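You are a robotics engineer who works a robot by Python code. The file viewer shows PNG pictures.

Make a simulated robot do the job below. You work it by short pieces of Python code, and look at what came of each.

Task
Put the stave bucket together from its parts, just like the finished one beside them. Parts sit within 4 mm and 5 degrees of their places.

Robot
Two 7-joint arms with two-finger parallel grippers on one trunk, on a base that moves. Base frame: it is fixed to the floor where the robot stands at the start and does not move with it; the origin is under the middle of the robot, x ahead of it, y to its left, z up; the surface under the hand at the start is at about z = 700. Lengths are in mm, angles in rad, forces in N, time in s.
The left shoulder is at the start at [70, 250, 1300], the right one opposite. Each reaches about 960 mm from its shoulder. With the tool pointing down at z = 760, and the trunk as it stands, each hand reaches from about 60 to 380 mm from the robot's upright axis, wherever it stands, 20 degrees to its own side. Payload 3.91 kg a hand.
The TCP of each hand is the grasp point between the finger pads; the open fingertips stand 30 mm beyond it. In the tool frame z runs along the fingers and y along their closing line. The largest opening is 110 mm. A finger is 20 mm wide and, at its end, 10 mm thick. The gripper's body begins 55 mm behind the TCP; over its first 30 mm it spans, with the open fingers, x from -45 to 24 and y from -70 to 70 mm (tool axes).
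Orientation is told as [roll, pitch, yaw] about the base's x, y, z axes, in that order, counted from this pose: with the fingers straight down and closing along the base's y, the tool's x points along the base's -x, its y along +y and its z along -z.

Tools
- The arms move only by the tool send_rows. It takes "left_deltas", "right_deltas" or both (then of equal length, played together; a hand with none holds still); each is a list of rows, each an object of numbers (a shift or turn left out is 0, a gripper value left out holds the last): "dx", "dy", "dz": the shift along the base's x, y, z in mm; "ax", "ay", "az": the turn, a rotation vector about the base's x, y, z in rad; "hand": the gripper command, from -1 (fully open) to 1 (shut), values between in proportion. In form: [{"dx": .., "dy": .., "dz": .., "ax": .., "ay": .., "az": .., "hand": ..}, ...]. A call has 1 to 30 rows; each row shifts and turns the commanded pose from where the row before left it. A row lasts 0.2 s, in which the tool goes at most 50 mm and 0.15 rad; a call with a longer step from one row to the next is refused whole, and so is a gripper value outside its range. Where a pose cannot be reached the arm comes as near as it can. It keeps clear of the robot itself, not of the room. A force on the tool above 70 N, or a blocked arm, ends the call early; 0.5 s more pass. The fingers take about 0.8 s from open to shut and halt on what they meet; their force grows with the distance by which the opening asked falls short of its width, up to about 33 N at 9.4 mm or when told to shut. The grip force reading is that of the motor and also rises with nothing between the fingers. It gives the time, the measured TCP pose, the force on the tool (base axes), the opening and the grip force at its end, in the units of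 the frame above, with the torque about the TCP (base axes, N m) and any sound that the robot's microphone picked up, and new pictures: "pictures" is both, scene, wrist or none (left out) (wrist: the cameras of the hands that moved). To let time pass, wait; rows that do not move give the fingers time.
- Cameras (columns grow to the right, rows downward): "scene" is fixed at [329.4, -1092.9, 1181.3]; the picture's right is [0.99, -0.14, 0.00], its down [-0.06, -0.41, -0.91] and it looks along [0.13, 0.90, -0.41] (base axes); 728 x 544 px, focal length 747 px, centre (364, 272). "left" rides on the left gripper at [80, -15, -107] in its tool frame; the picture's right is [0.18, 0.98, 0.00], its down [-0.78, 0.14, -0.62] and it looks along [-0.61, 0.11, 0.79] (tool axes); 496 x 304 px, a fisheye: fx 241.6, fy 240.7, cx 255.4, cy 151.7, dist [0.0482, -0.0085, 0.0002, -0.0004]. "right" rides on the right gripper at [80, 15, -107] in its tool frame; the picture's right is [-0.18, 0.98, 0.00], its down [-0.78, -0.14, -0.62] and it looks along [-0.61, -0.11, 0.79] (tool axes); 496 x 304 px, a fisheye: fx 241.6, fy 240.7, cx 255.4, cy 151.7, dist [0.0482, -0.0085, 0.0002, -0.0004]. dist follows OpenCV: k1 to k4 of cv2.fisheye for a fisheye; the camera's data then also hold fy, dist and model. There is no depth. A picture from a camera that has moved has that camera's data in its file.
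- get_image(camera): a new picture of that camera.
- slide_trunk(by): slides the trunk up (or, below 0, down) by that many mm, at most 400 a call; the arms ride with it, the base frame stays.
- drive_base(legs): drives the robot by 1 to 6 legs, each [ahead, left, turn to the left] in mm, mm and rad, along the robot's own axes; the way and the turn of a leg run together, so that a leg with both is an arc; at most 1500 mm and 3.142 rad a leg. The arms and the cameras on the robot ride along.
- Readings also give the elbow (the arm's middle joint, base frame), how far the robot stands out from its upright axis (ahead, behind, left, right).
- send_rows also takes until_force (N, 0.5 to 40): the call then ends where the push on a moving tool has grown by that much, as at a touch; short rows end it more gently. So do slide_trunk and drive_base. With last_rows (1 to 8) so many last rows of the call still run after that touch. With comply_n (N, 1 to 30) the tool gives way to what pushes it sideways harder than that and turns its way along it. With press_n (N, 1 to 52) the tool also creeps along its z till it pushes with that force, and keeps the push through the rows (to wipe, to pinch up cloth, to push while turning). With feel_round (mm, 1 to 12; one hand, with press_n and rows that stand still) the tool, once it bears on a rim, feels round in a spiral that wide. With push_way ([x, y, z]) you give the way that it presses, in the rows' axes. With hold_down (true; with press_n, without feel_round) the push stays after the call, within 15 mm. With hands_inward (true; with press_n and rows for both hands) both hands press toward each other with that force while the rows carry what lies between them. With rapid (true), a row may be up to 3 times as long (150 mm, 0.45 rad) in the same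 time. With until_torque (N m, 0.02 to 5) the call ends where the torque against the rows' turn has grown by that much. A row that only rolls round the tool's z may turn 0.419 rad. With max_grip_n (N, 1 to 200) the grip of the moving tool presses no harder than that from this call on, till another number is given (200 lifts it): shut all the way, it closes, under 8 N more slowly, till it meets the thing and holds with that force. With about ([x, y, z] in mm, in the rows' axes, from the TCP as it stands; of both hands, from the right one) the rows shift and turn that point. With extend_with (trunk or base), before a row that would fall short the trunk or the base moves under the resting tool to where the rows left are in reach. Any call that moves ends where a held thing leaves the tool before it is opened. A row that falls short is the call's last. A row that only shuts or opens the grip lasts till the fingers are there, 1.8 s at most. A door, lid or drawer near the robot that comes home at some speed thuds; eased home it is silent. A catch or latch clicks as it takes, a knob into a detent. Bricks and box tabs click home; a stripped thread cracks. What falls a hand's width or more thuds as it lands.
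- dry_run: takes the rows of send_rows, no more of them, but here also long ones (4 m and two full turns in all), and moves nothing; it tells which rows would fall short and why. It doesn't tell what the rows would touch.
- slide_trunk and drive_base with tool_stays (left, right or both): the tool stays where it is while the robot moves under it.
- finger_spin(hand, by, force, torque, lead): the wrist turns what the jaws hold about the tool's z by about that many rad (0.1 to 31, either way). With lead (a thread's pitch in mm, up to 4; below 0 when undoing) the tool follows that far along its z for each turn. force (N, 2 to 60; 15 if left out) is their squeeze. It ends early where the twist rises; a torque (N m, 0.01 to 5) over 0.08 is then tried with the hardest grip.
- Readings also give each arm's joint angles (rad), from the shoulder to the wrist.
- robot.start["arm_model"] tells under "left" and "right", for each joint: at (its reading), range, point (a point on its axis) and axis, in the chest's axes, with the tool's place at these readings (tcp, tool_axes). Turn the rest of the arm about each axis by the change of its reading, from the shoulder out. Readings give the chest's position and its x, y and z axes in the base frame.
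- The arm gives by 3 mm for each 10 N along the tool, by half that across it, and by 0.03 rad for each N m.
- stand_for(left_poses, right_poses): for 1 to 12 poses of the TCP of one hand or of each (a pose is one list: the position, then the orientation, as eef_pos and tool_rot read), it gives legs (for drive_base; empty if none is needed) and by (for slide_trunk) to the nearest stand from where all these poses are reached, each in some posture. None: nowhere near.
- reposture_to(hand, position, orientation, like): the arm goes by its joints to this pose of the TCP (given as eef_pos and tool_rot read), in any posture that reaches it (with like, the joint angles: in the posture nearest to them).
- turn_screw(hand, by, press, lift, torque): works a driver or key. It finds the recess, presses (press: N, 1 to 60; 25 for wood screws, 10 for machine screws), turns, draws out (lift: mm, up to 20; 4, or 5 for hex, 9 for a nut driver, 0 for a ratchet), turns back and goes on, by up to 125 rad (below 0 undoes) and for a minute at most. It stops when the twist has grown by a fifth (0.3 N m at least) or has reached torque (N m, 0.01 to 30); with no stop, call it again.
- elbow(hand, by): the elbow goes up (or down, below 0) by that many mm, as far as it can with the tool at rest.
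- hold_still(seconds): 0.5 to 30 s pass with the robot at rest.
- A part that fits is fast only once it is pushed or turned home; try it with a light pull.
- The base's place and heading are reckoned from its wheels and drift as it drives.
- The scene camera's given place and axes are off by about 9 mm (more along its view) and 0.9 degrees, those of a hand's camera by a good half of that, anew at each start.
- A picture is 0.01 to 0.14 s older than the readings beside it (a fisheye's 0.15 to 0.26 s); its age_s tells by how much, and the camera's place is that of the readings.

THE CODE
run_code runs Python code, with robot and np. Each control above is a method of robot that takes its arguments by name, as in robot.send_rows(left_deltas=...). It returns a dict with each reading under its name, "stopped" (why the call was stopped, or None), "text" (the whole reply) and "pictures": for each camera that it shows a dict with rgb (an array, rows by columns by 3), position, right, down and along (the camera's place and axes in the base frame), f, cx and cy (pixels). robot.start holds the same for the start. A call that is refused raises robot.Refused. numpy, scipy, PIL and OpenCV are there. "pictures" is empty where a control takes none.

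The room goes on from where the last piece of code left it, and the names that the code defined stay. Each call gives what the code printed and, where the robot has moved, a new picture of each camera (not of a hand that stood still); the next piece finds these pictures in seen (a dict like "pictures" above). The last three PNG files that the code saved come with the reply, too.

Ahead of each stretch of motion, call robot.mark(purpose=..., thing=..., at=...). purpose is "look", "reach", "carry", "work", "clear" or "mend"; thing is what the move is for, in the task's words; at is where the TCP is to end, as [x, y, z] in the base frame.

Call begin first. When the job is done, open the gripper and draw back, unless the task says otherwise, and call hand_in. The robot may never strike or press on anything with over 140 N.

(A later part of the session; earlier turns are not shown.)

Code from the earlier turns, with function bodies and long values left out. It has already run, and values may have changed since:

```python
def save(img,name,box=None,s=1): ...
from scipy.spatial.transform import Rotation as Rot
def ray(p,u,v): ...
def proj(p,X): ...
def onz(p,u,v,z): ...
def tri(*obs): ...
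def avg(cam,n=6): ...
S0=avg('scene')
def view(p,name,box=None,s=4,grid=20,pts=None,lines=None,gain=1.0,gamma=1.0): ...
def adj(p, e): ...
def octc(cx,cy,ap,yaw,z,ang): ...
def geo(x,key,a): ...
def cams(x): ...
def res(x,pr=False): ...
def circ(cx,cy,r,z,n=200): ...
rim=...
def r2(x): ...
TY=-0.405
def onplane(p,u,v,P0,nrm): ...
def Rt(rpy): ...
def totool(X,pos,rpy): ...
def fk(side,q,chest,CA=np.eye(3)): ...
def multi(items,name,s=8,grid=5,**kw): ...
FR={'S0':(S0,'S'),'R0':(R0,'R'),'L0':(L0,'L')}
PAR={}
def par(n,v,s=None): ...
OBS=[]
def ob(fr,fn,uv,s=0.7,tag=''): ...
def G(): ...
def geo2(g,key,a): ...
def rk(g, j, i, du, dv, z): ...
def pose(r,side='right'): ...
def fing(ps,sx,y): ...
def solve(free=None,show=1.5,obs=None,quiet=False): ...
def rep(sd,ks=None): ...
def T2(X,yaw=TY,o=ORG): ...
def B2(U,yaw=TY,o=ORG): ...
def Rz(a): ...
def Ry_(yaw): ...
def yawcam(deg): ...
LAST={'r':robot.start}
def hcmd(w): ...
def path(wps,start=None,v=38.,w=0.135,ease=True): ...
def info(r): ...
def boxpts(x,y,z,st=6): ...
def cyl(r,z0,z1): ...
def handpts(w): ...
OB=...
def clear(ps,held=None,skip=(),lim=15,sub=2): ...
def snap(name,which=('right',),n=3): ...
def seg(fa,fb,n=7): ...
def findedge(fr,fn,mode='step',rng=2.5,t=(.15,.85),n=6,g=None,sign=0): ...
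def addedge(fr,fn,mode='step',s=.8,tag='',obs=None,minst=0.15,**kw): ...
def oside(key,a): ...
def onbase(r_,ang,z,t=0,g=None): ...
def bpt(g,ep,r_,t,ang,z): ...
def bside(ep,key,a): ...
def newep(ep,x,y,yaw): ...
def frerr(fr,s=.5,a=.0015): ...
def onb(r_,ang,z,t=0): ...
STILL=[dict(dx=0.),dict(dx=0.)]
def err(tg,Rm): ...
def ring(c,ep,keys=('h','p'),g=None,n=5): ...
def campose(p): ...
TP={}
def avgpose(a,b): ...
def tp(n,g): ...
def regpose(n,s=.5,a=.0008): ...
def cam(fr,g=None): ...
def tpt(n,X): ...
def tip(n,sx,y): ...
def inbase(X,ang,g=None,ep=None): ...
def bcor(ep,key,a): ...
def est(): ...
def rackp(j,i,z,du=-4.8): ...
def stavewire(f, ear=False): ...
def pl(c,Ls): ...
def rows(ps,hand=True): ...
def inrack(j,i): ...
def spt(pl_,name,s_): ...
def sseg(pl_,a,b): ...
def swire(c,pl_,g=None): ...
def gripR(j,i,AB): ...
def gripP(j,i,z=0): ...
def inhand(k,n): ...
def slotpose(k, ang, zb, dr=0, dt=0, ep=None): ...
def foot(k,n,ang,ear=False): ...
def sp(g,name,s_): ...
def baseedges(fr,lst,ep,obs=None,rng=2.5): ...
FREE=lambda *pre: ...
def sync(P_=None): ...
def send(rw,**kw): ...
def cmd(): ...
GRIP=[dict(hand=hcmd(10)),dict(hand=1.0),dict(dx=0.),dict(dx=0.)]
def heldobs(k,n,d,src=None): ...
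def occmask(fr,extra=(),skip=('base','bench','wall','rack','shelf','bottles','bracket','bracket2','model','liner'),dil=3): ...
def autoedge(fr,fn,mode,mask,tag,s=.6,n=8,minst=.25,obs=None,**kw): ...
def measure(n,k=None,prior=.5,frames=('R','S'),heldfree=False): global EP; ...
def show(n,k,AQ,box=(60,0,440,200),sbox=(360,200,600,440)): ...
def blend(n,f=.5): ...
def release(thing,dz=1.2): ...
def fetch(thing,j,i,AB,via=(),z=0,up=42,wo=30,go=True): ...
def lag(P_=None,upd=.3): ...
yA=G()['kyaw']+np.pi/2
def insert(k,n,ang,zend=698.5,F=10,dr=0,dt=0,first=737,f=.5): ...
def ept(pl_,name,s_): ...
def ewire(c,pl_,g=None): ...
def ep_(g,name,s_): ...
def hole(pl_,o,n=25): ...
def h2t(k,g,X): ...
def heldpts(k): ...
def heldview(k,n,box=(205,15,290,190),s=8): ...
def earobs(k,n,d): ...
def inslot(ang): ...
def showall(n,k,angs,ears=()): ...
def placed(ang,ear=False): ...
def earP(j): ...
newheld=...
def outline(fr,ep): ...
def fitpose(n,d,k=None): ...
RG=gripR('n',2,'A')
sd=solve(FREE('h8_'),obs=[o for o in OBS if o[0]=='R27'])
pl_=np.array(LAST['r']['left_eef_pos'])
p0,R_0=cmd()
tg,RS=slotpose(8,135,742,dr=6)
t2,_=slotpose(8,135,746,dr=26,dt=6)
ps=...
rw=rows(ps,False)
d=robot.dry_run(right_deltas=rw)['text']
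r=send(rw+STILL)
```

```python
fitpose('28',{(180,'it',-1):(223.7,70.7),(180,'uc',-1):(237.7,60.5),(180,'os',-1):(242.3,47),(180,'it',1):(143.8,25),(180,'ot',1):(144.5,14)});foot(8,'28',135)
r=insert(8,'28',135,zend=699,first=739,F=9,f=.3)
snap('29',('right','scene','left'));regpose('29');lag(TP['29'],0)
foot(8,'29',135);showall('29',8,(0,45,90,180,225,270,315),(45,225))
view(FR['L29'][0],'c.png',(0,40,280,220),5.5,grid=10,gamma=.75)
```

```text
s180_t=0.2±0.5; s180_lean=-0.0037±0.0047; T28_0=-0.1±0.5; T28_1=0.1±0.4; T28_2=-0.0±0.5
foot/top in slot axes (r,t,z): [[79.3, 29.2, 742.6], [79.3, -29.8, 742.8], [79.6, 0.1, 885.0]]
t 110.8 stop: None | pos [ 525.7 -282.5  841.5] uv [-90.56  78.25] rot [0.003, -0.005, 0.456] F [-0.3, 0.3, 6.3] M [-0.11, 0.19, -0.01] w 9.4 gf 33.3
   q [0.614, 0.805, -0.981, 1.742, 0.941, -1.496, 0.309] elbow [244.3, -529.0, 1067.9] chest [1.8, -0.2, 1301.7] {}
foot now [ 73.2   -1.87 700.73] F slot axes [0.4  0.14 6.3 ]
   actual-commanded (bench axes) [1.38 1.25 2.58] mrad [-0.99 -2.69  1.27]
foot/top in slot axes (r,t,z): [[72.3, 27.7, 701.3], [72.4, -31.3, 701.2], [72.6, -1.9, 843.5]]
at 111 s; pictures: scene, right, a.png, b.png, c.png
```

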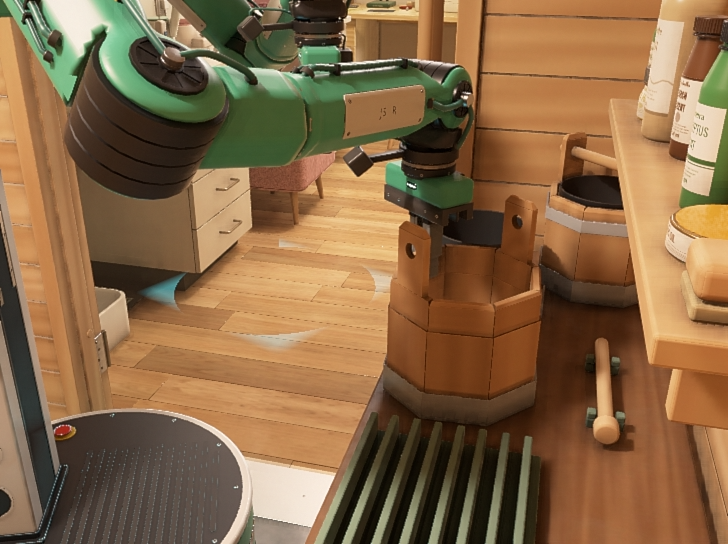

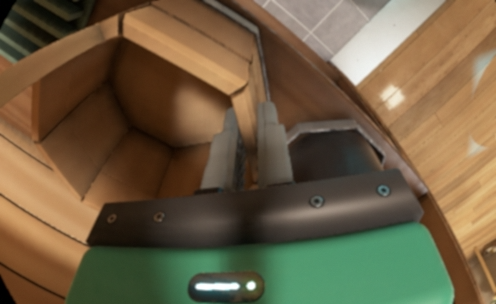

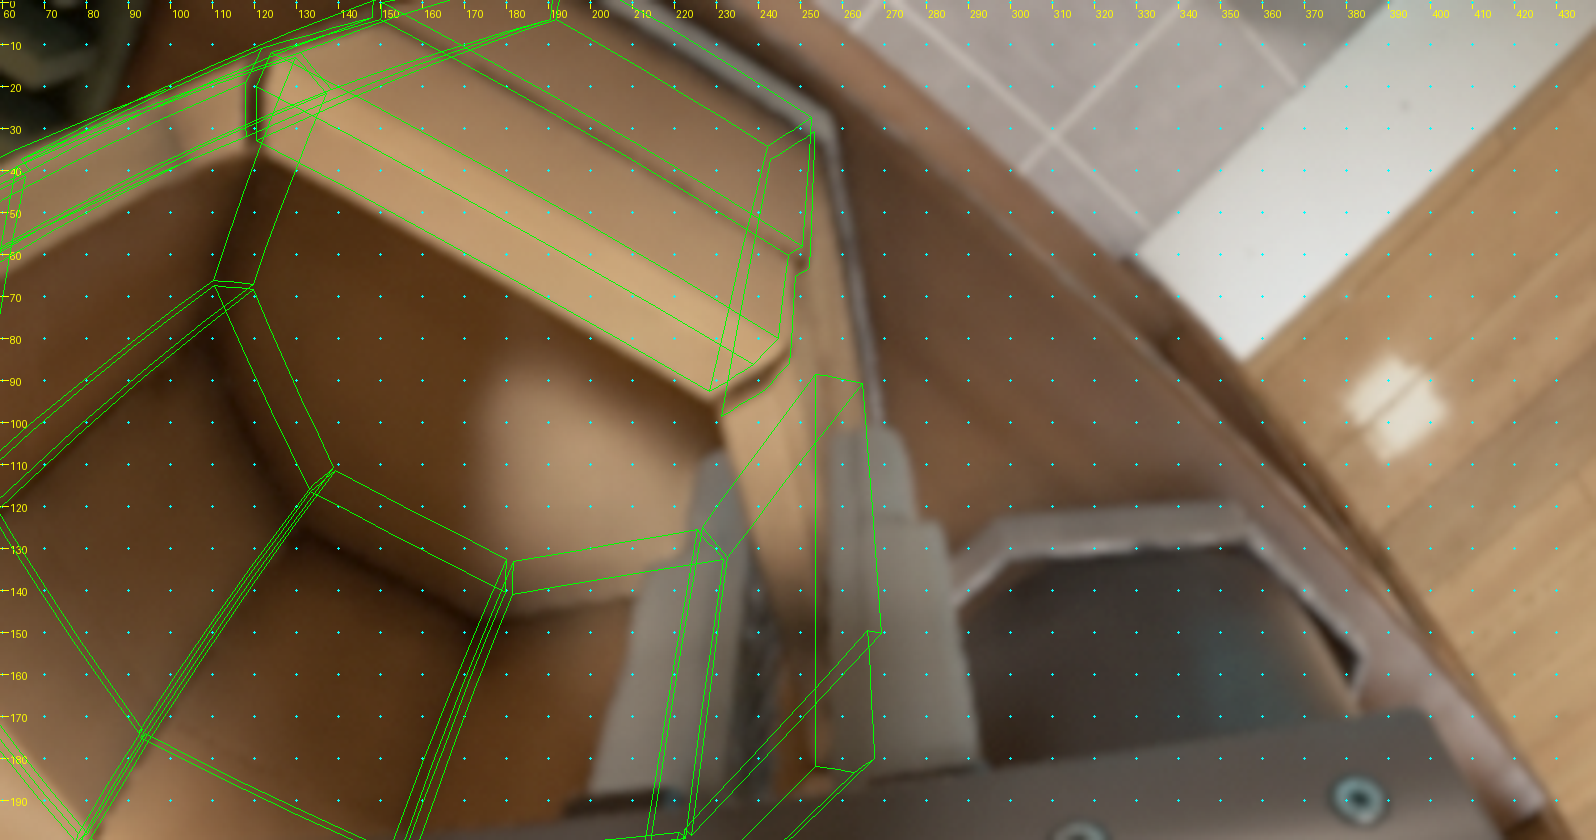

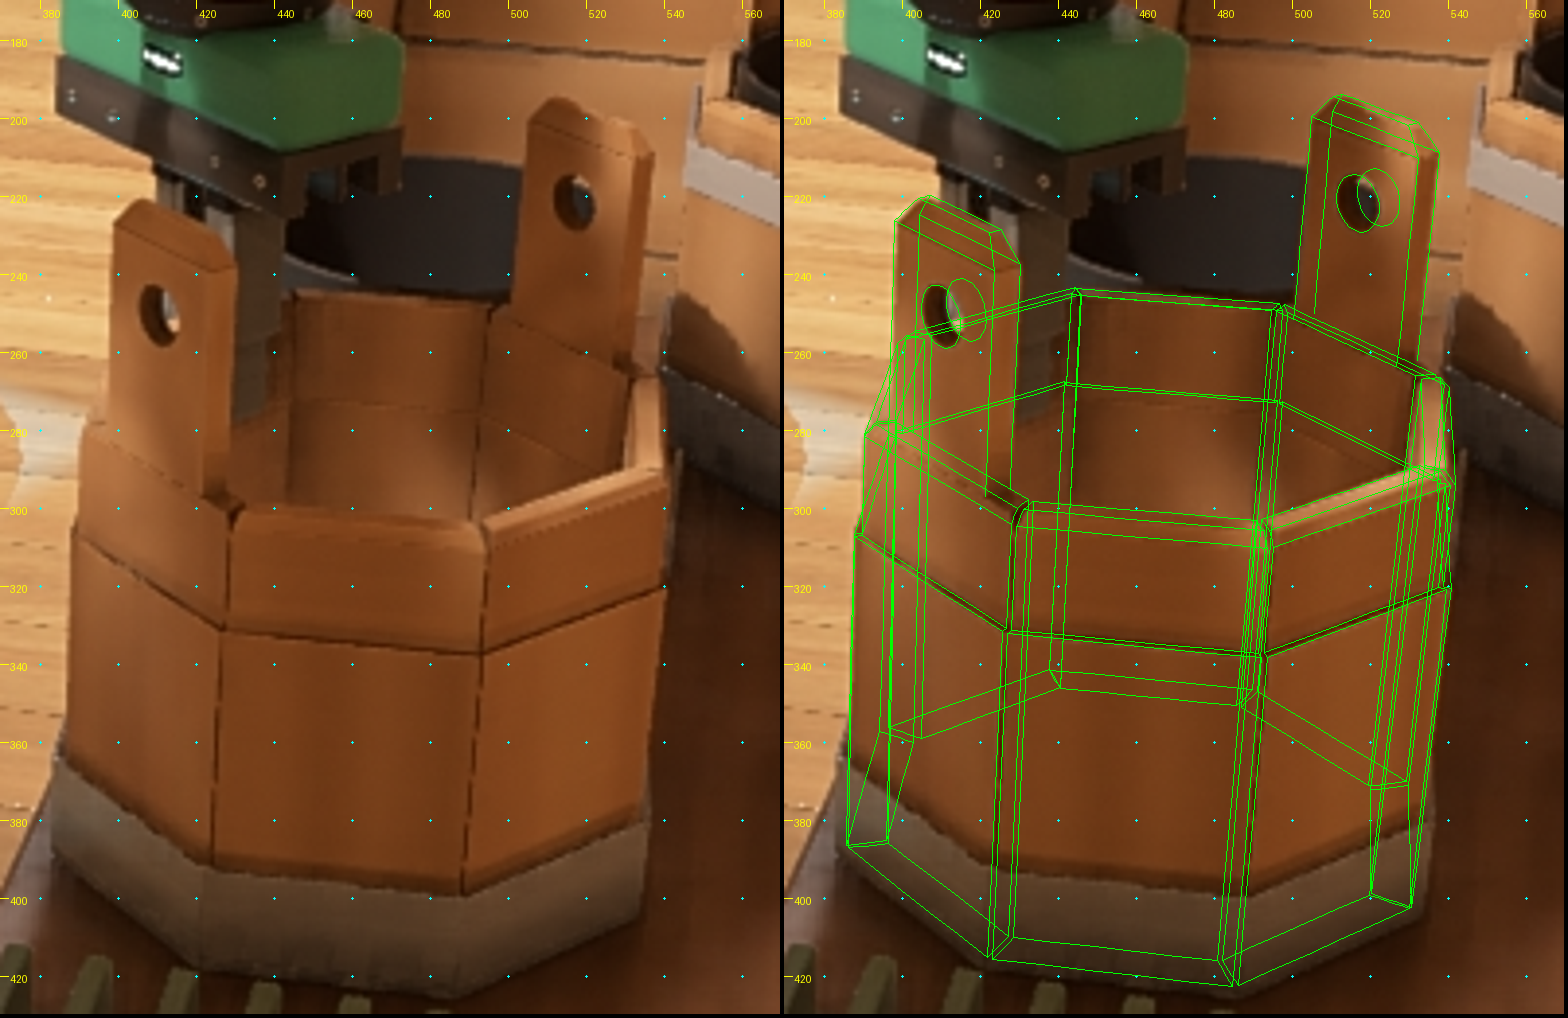

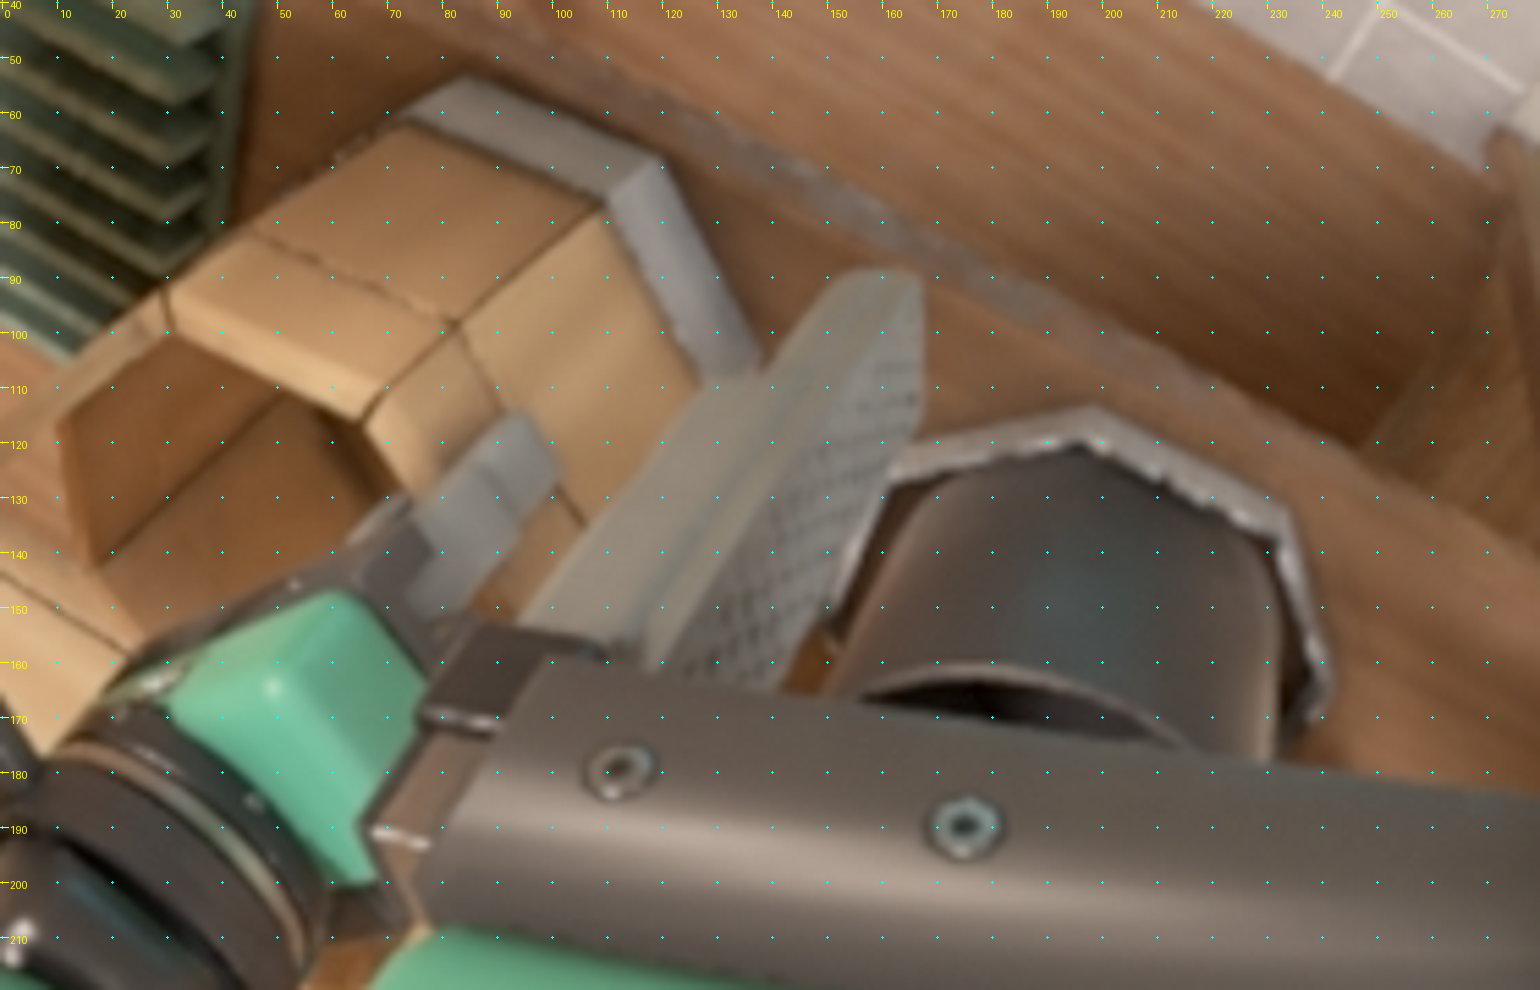

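```python
par('lx',640);par('ly',-143);par('lr',69.5);par('lz',813);par('lw',2,1);par('lrb',66)
def lcirc(rf,zf,a0=0,a1=360,n=73,ep=''):
    a=np.radians(np.linspace(a0,a1,n))
    return lambda g:np.stack([g['lx'+ep]+rf(g)*np.cos(a),g['ly'+ep]+rf(g)*np.sin(a),a*0+zf(g)],1)
rimc=lcirc(lambda g:g['lr']-g['lw']/2,lambda g:g['lz'])
LO=[(k+'0',rimc,np.array(rim[k],float),1.,'rim') for k in 'SR']+[('L0',rimc,np.array([(157,166),(180,161.5),(200,165),(214,174)],float),1.,'rim')]
sd=solve(['lx','ly','lr','lz'],obs=LO);rep(sd)
g=G()
def hoopw(c,g=None):
    g=g or G();return [proj(c,np.concatenate([np.linspace(geo2(g,k,a),geo2(g,k,a+45),5) for a in np.arange(8)*45+22.5])) for k in('uT','uB')]
multi([(FR['R13'][0],(295,0,490,170)),(FR['R13'][0],(295,0,490,170),dict(lines=[proj(cam('R13'),rimc(g)),proj(cam('R13'),lcirc(lambda g:g['lrb'],lambda g:700)(g))]+hoopw(cam('R13'))))],'a.png',s=4,grid=10,gamma=.6)
view(FR['R13'][0],'b.png',(295,0,490,170),8,grid=10,gamma=.55)
view(S0,'c.png',(415,200,550,335),10,grid=10,gamma=.6)
```

```text
off R0 rim (np.float64(0.65), np.float64(0.7))
lx=640.1±1.0; ly=-143.1±1.6; lr=70.5±0.6; lz=814.1±0.8
at 111 s; pictures: a.png, b.png, c.png
```

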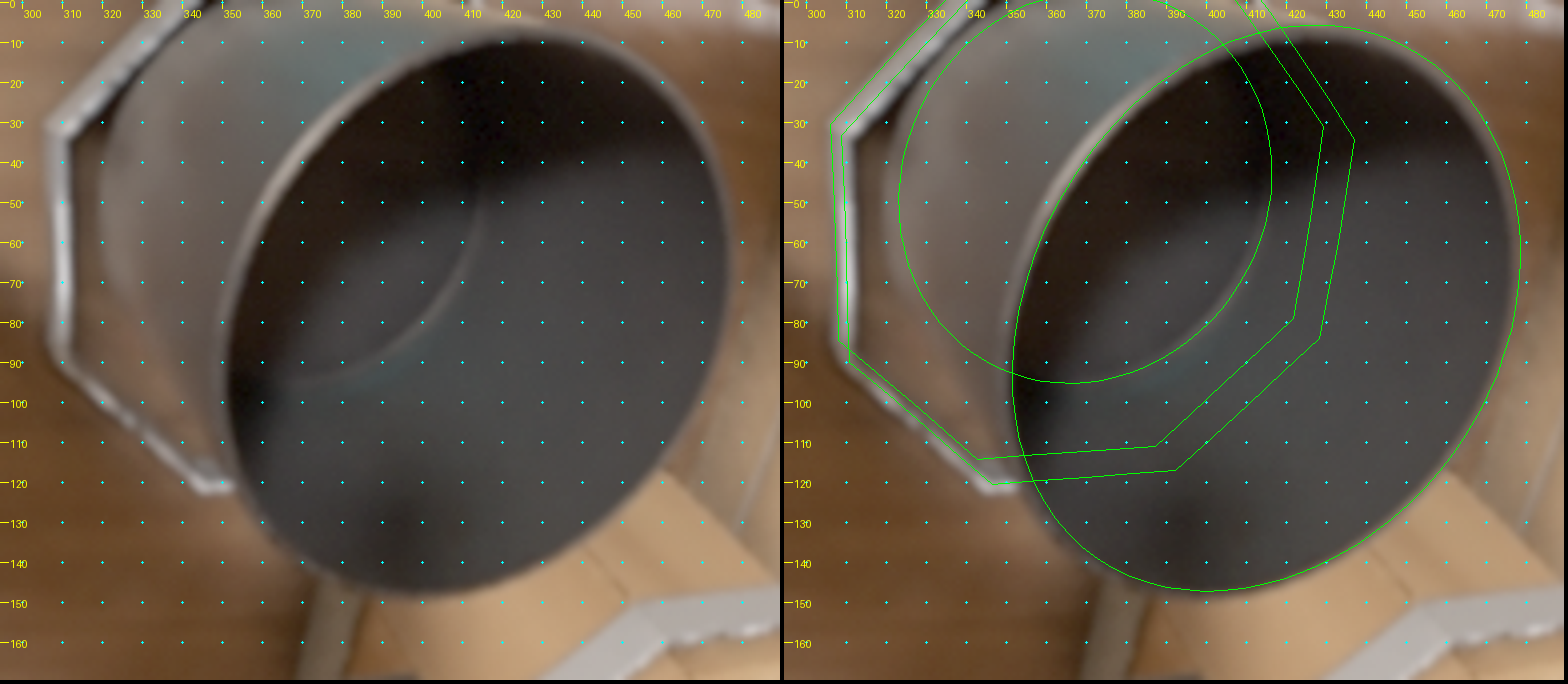

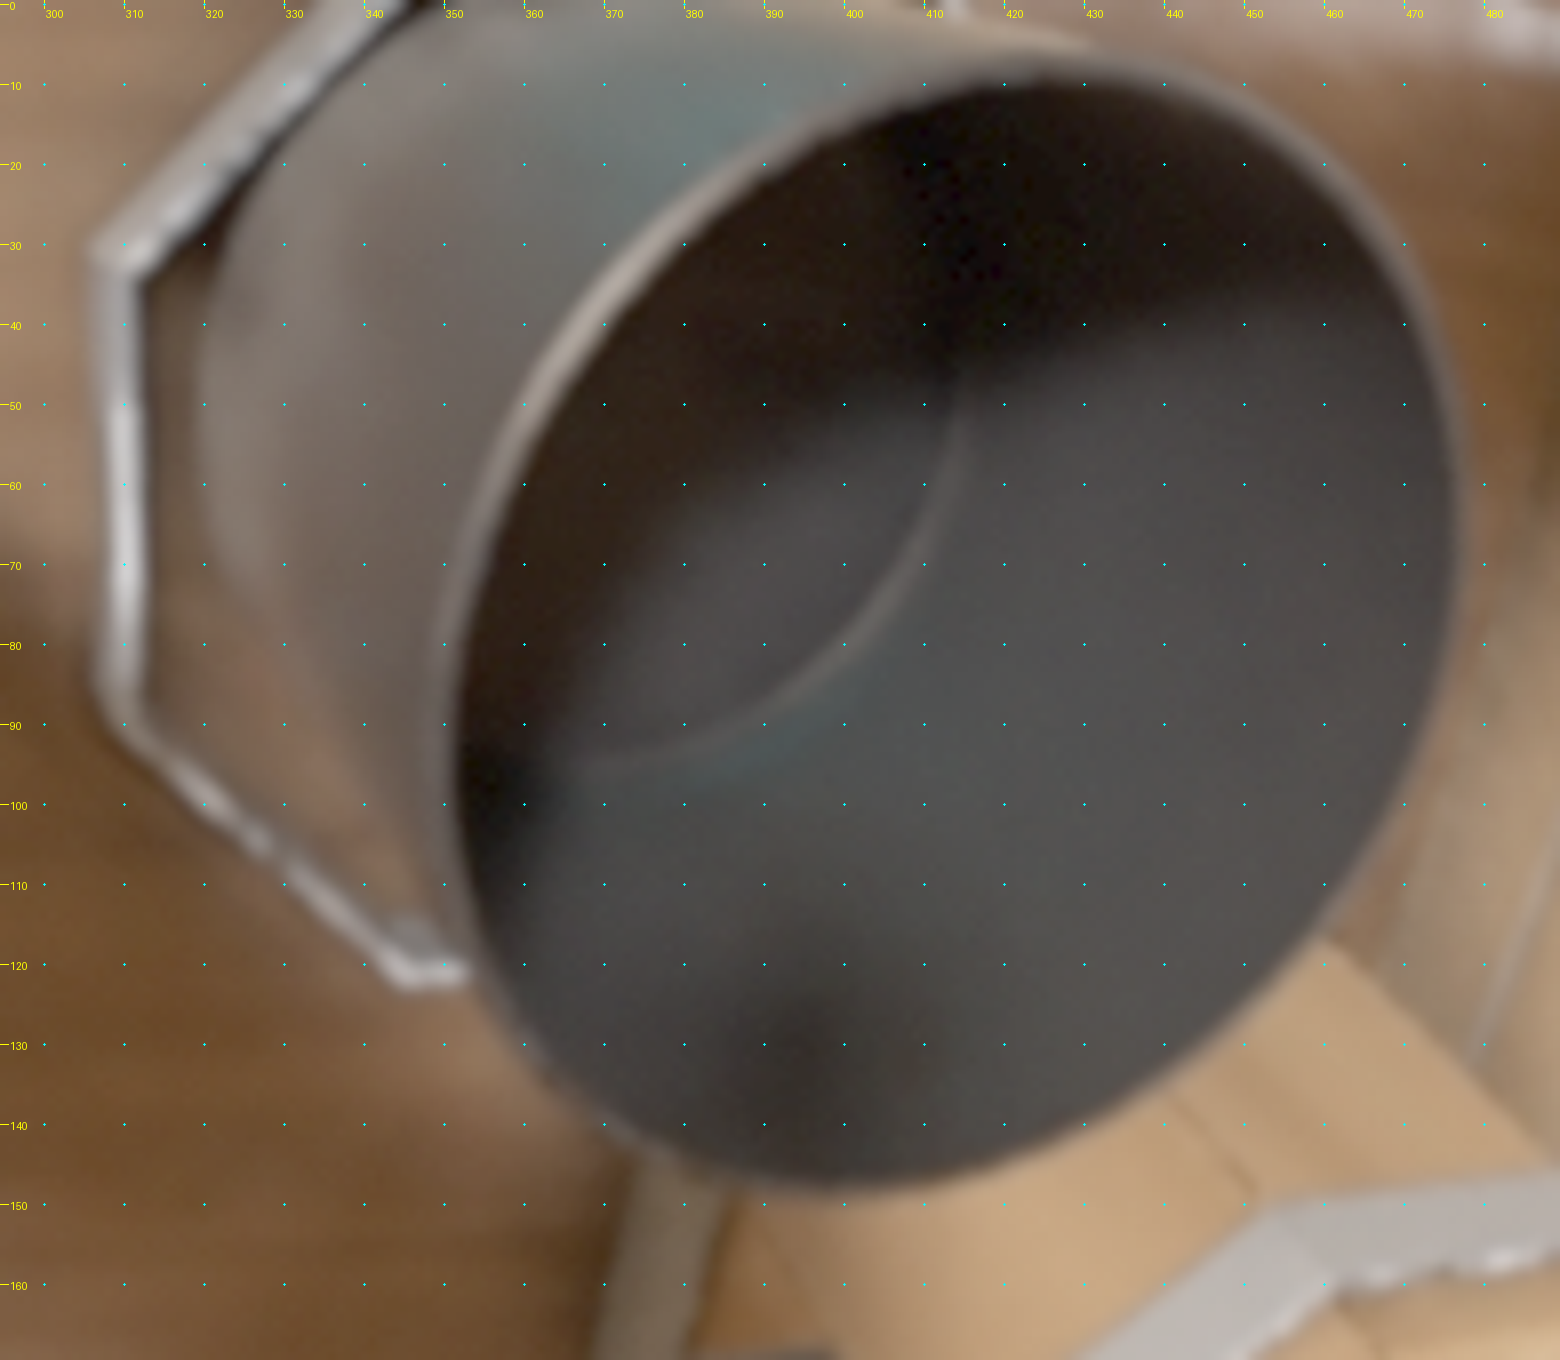

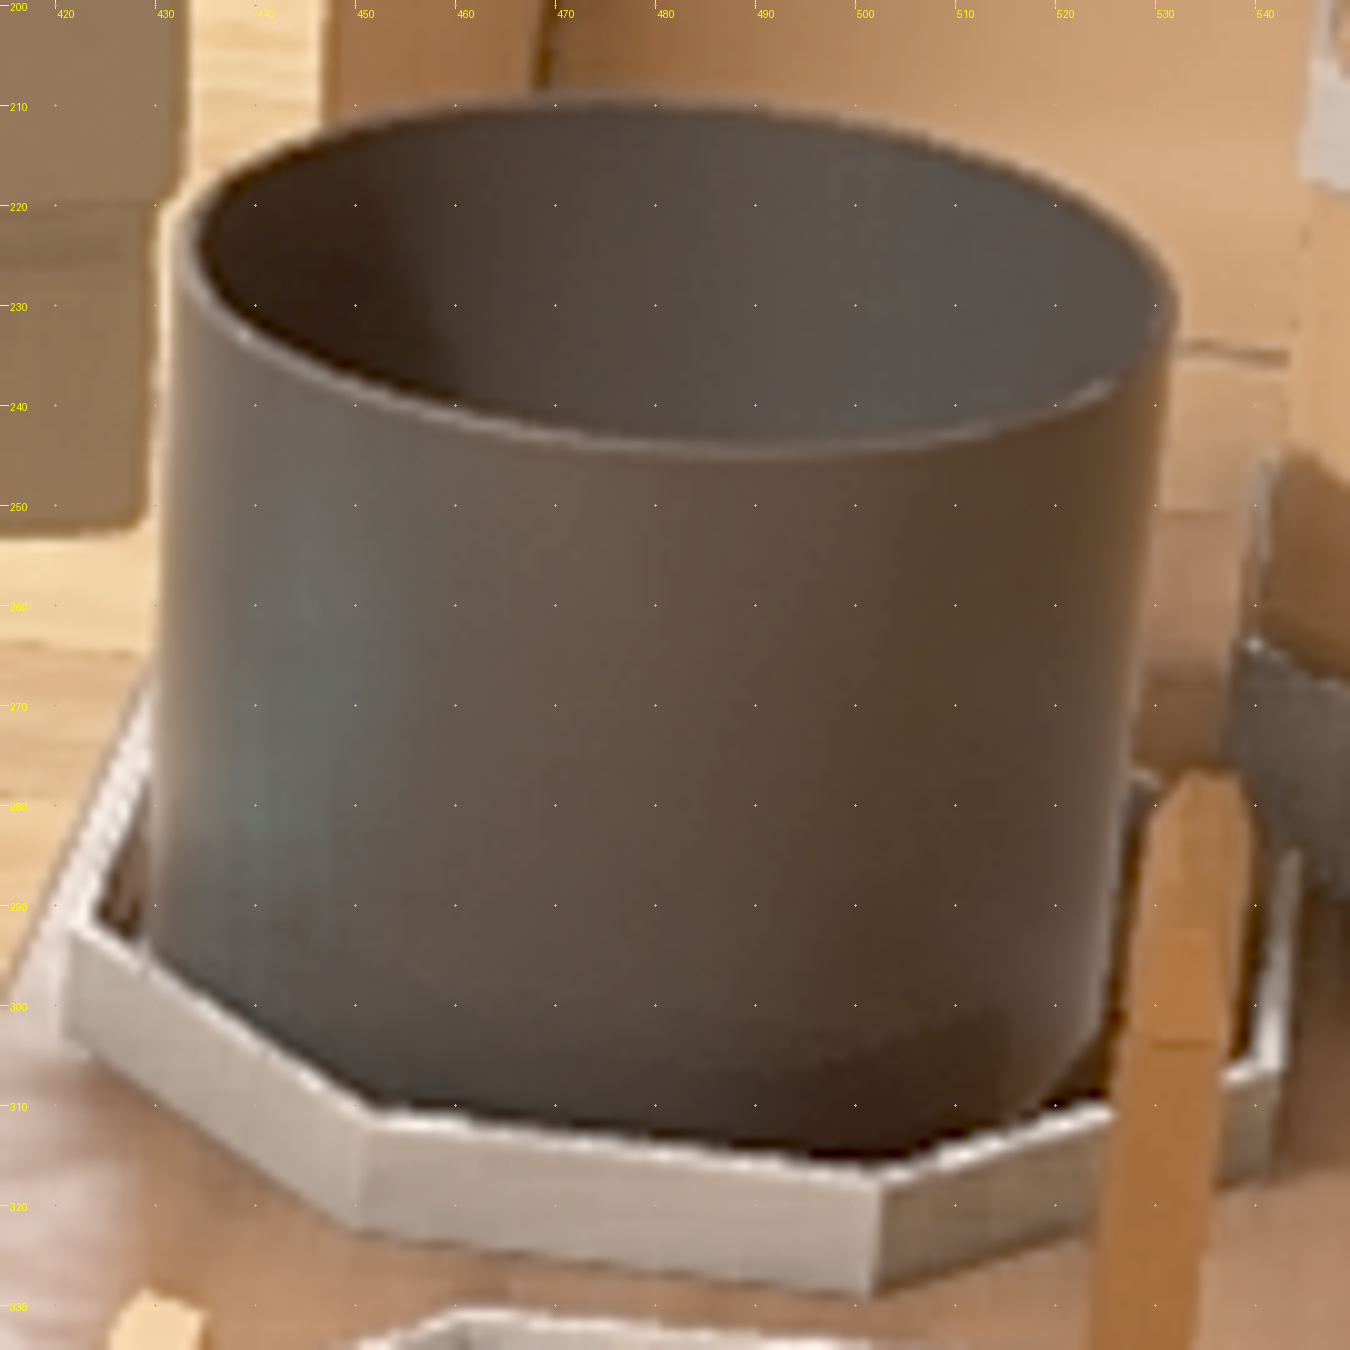

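```python
rin=lcirc(lambda g:g['lr']-g['lw'],lambda g:g['lz']);rout=lcirc(lambda g:g['lr'],lambda g:g['lz'])
A_=lambda l:np.array(l,float)
LO=[('R13',rin,A_([(351.7,95),(354,70),(360,53),(370,38.5),(380,28.5),(390,21),(400,15.5),(410,11.3),(425,8.7),(440,10.5),(450,14.5),(460,22),(470,35),(475.5,55)]),1.2,'in'),
('R13',rout,A_([(478,65),(475,90),(465,110),(450,128),(430,142),(410,149),(397,149.5),(380,145.5),(440,7),(455,14),(467,26)]),1.2,'out'),
('S0',rout,A_([(431.9,224),(435,216.7),(450,210.3),(476,208.3),(500,210.5),(520,217),(529,223.5),(532.4,231)]),.7,'out'),
('S0',rin,A_([(434,223.5),(440,216.5),(440,232.8),(450,238),(470,242.6),(490,243.8),(510,242.3),(525,237),(530.4,230)]),.7,'in'),
('R0',rimc,np.array(rim['R'],float),1.5,'rim'),('L0',rimc,A_([(157,166),(180,161.5),(200,165),(214,174)]),1.,'rim')]
sd=solve(['lx','ly','lr','lz','lw'],obs=LO);rep(sd);g=G();print(T2([g['lx'],g['ly'],0]))
placed(135);OB['liner']=(T2([g['lx'],g['ly'],757]),[50,50,57],0)
DEP=16
ya=g['byawF']+np.radians(135);er=np.array([np.cos(ya),np.sin(ya),0]);RL=Ry_(ya-np.pi/2)
tgL=np.array([g['lx'],g['ly'],g['lz']-DEP+30])+er*(g['lr']-g['lw']/2-.4)
p0,R_0=cmd();p0=p0+[0,0,2];LAST['w']=22
ps=path([(p0+[0,0,40],R_0,22,24),(B2([-93,150,888]),RL,22),(tgL+[0,0,42]-Rz(TY)@[0,25,0],RL,22),(tgL+[0,0,26],RL,22,20)],start=(p0,R_0),w=.145)
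clear(ps,lim=40);rw=rows(ps);print(robot.dry_run(right_deltas=rw+[dict(dz=-26),dict(dz=228),dict(dx=-80,dy=-210),dict(dz=-181)])['text'],T2(tgL))
```

```text
off R13 in (np.float64(0.01), np.float64(0.68))
  off R0 rim (np.float64(0.69), np.float64(0.57))
  off L0 rim (np.float64(-0.88), np.float64(0.96))
lx=639.3±0.4; ly=-145.7±0.6; lr=70.6±0.4; lz=815.8±0.5; lw=2.8±0.5
[-40.05 248.72   0.  ]
rows 10 near: {('body', 's45ear'): (37.2, 2), ('fing', 's90'): (10.1, 3), ('fing', 's180'): (21.8, 1), ('fing', 's135'): (4.1, 1), ('cam', 'lefthand'): (1.9, 7), ('fing', 'liner'): (11.8, 10)}
every row is in reach [-92.22 293.62 829.79]
at 111 s; pictures: scene
```

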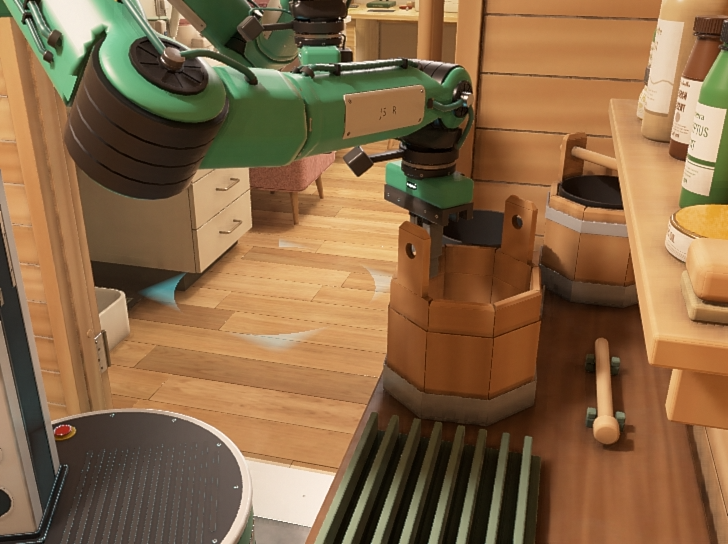

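```python
tgL=np.array([g['lx'],g['ly'],g['lz']-DEP+30])-er*(g['lr']-g['lw']/2-.4)
OB['liner']=(T2([g['lx'],g['ly'],757]),[50,50,58],0)
ps=path([(p0+[0,0,40],R_0,22,24),(B2([-70,135,890]),RL,22),(tgL+[0,0,48]+Rz(TY)@[-15,-12,0],RL,22),(tgL+[0,0,25],RL,22,20)],start=(p0,R_0),w=.145)
clear(ps,lim=40);rw=rows(ps);d=robot.dry_run(right_deltas=rw+[dict(dz=-26),dict(dz=228),dict(dx=-80,dy=-210),dict(dz=-181)])['text'];print(d,T2(tgL))
clear([(tgL+[0,0,25],RL,22),(tgL,RL,22)],lim=40)
```

```text
rows 9 near: {('body', 's45ear'): (23.6, 6), ('fing', 's90'): (10.1, 3), ('fing', 's180'): (21.7, 1), ('fing', 's135'): (4.1, 1), ('fing', 'liner'): (9.8, 9), ('body', 'model'): (23.0, 9)}
every row is in reach [ 12.12 203.81 829.79]
rows 1 near: {('body', 'model'): (23.0, 1), ('wrist', 'model'): (36.9, 1), ('fing', 'liner'): (-15.1, 1)}
at 111 s; pictures: scene
```

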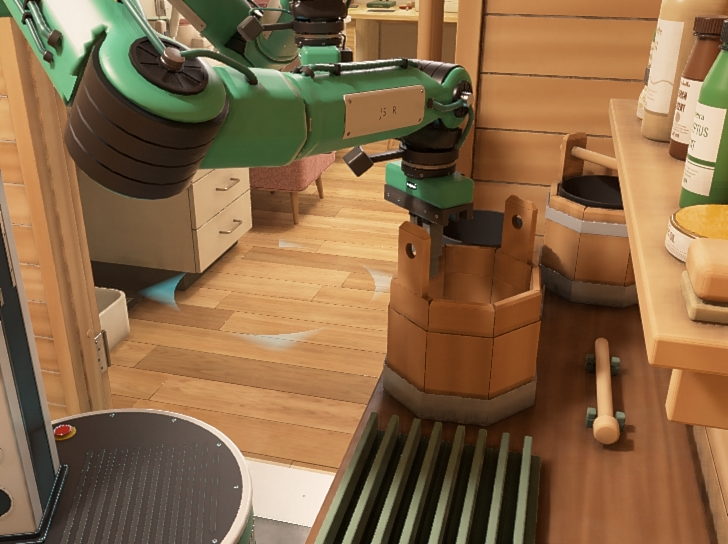

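```python
release('stave 8',dz=2)
robot.mark(purpose='reach',thing='liner',at=[float(x) for x in tgL])
r=send(rw+STILL);info(r)
snap('30',('right','scene'));regpose('30');lag(TP['30'])
g=G();c=cam('R30')
view(FR['R30'][0],'a.png',(100,0,496,210),4,grid=10,gamma=.6,lines=[proj(c,rin(g)),proj(c,rout(g))]+hoopw(c)[:1])
view(FR['R30'][0],'b.png',(200,0,420,200),7,grid=10,gamma=.55)
```

```text
t 113.7 stop: None | pos [ 670.7 -205.9  853.6] uv [ 12.53 205.78] rot [-0.004, 0.0, 0.457] F [0.0, 0.5, 0.8] M [0.03, -0.02, 0.03] w 22.3 gf 0.1
   q [0.876, 0.447, -1.026, 1.232, 0.925, -1.531, 0.169] elbow [360.5, -407.6, 1072.1] chest [3.3, -1.5, 1298.9] {}
   actual-commanded (bench axes) [ 1.03  1.68 -1.06] mrad [-2.83 -2.53  1.46]
at 114 s; pictures: scene, right, a.png, b.png
```

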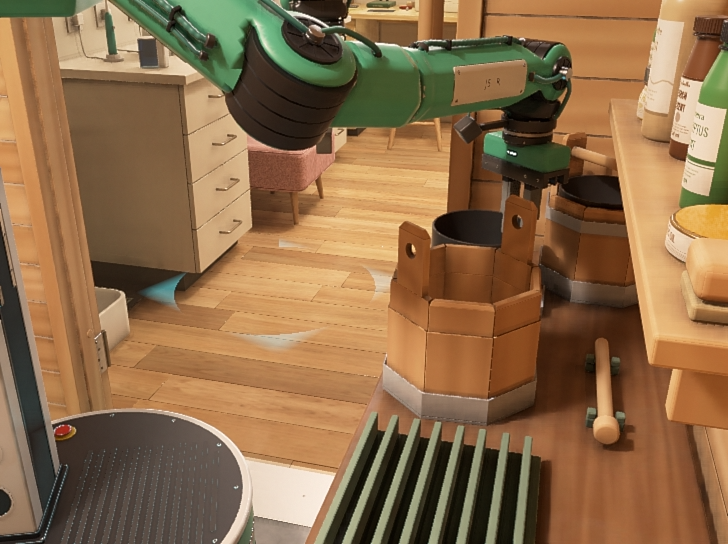

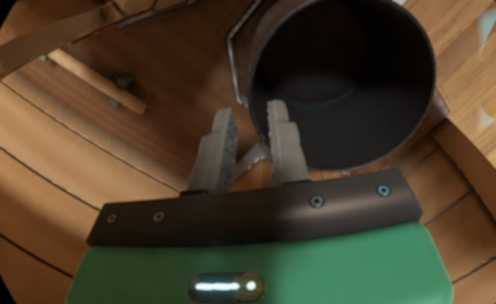

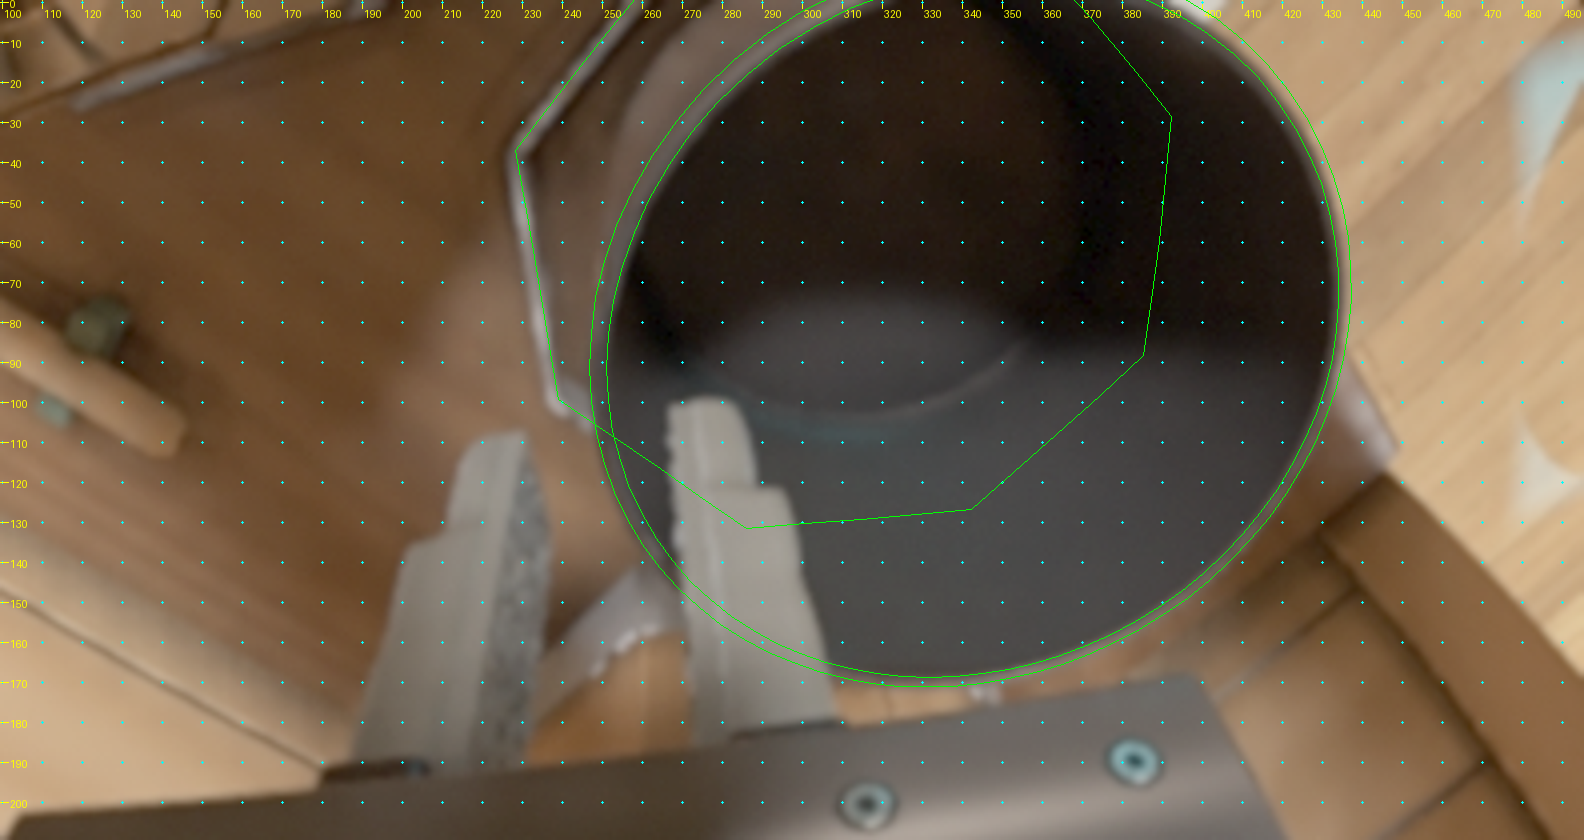

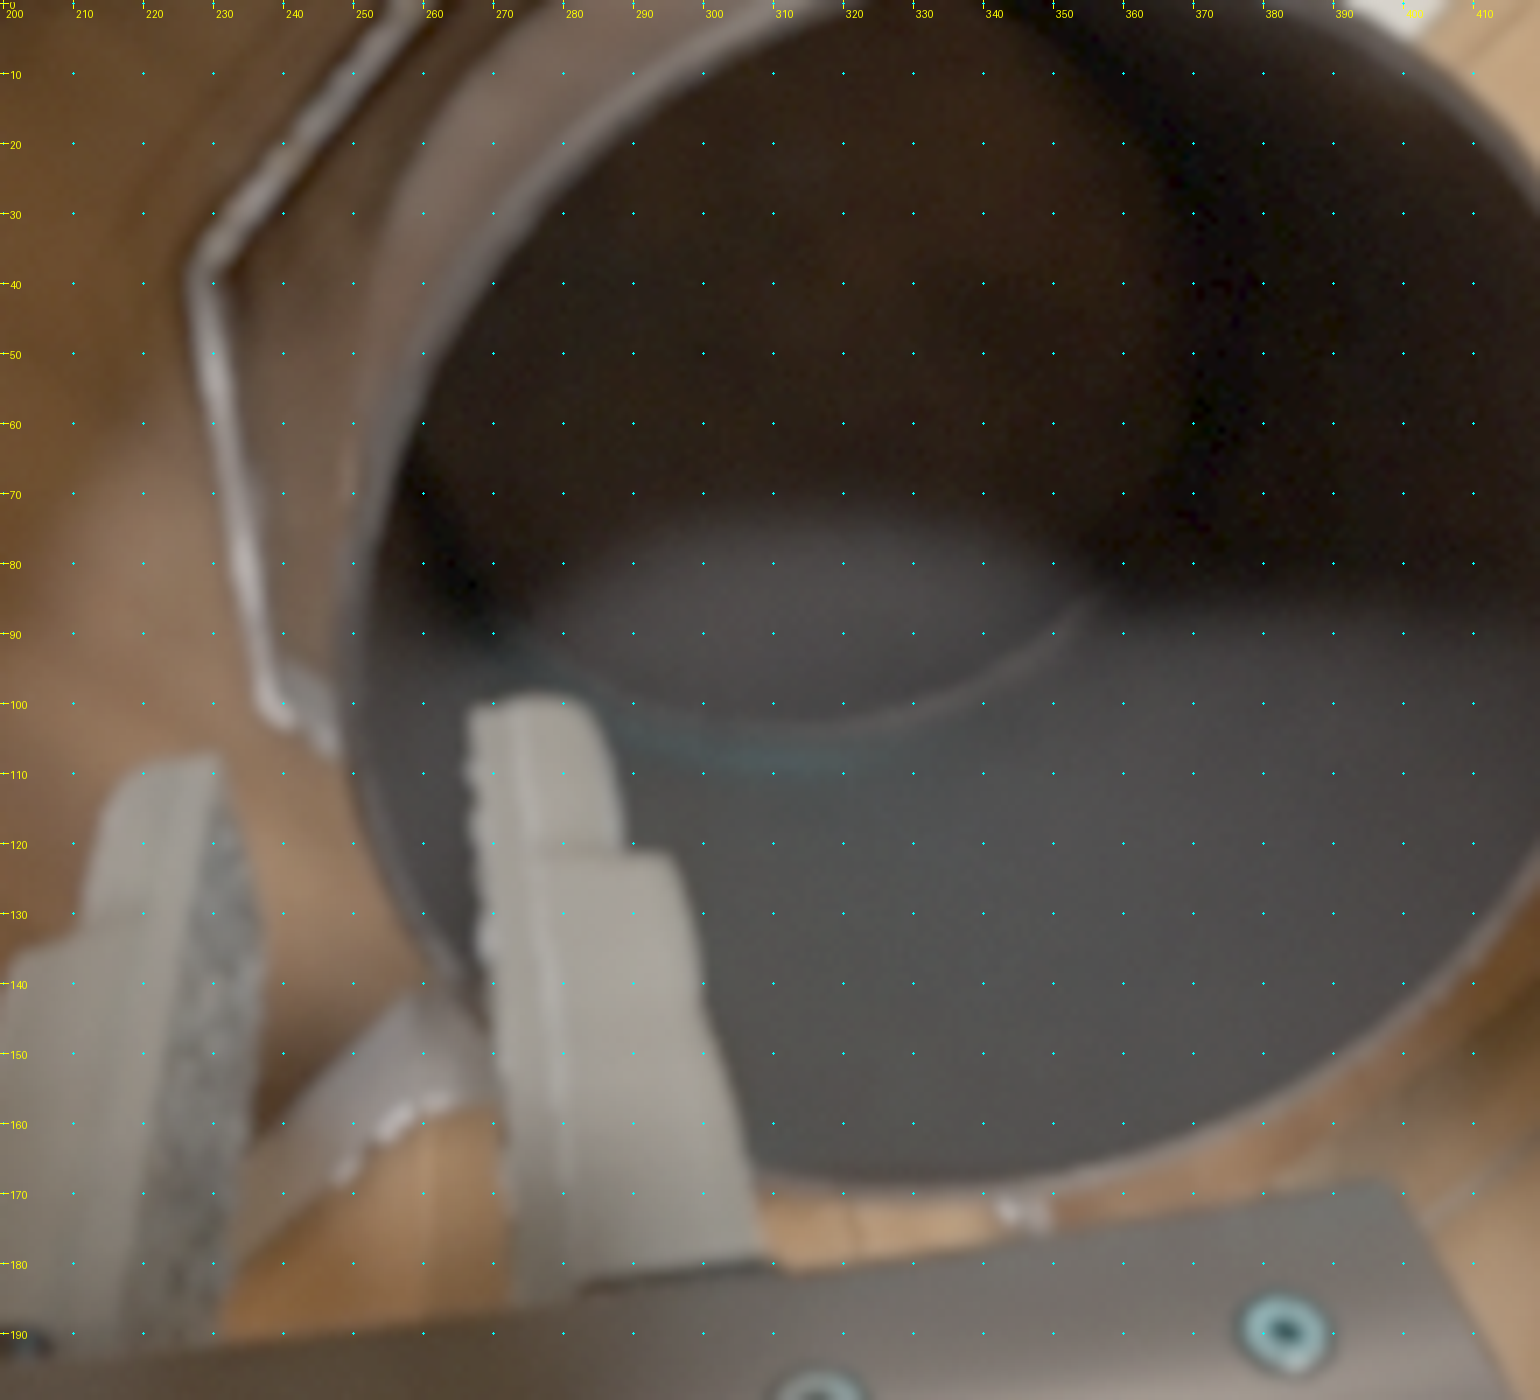

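```python
ps=path([(tgL,RL,12)],start=blend('30'),v=12);LAST['w']=22
r=send(rows(ps)+[dict(hand=hcmd(5)),dict(hand=1.0),dict(dx=0.),dict(dx=0.)]);info(r)
snap('31',('right',));regpose('31');lag(TP['31'])
robot.mark(purpose='carry',thing='liner',at=[float(x) for x in onb(69,315,874)])
r=send([dict(dz=4),dict(dz=10),dict(dz=14),dict(dz=8)]+STILL+STILL);info(r)
snap('32',('right','scene','left'));regpose('32');lag(TP['32'])
def lheld(n,rf,z,a0=0,a1=360,nn=73,k='L'):
    a=np.radians(np.linspace(a0,a1,nn))
    def f(g):
        # tool frame: liner's axis at +y; pivot at the pinch
        X=np.stack([rf(g)*np.cos(a),rf(g)*np.sin(a)+(g['lr']-g['lw']/2),a*0+z(g)],1)
        e=np.array([g[f'{k}h_{i}'] for i in range(6)]);Y=Rot.from_rotvec(e[3:]).apply(X)+e[:3]+[0,0,30-DEP]
        P_,Rm=tp(n,g);return Y@Rm.T+P_
    return f
for i,s_ in enumerate([2,.7,1.5,.08,.03,.0001]): par(f'Lh_{i}',0,s_)
ri_=lambda g:g['lr']-g['lw'];ro_=lambda g:g['lr'];z0_=lambda g:0;zb_=lambda g:g['lz']-700
g=G()
multi([(FR['R31'][0],(220,0,496,200),dict(lines=[proj(cam('R31'),lheld('31',f,z0_)(g)) for f in(ri_,ro_)])),(FR['R32'][0],(220,0,496,200),dict(lines=[proj(cam('R32'),lheld('32',f,z0_)(g)) for f in(ri_,ro_)]))],'a.png',s=2.85,grid=20,gamma=.6)
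view(FR['S32'][0],'b.png',(410,150,570,260),9,grid=10,gamma=.7,lines=[proj(cam('S32'),lheld('32',ro_,z0_)(g))])
```

```text
t 116.1 stop: None | pos [ 667.9 -207.3  830.4] uv [ 10.51 203.39] rot [0.004, -0.001, 0.456] F [-0.4, 0.7, 0.2] M [0.12, -0.1, -0.02] w 2.1 gf 33.4
   q [0.852, 0.436, -1.03, 1.194, 0.915, -1.487, 0.148] elbow [354.6, -403.4, 1061.2] chest [3.5, -1.4, 1298.9] {}
   actual-commanded (bench axes) [-0.72  0.17  0.66] mrad [1.64 1.41 1.23]
t 117.7 stop: None | pos [ 668.  -206.8  866.2] uv [ 10.4  203.89] rot [0.0, 0.001, 0.454] F [0.0, 0.0, -1.3] M [-0.13, -0.06, -0.02] w 2.1 gf 32.9
   q [0.876, 0.461, -1.012, 1.265, 0.929, -1.559, 0.176] elbow [357.7, -414.6, 1071.3] chest [3.5, -1.4, 1298.9] {}
   actual-commanded (bench axes) [-1.13 -0.72  0.04] mrad [-2.64 -0.83  0.16]
at 118 s; pictures: scene, right, a.png, b.png
```

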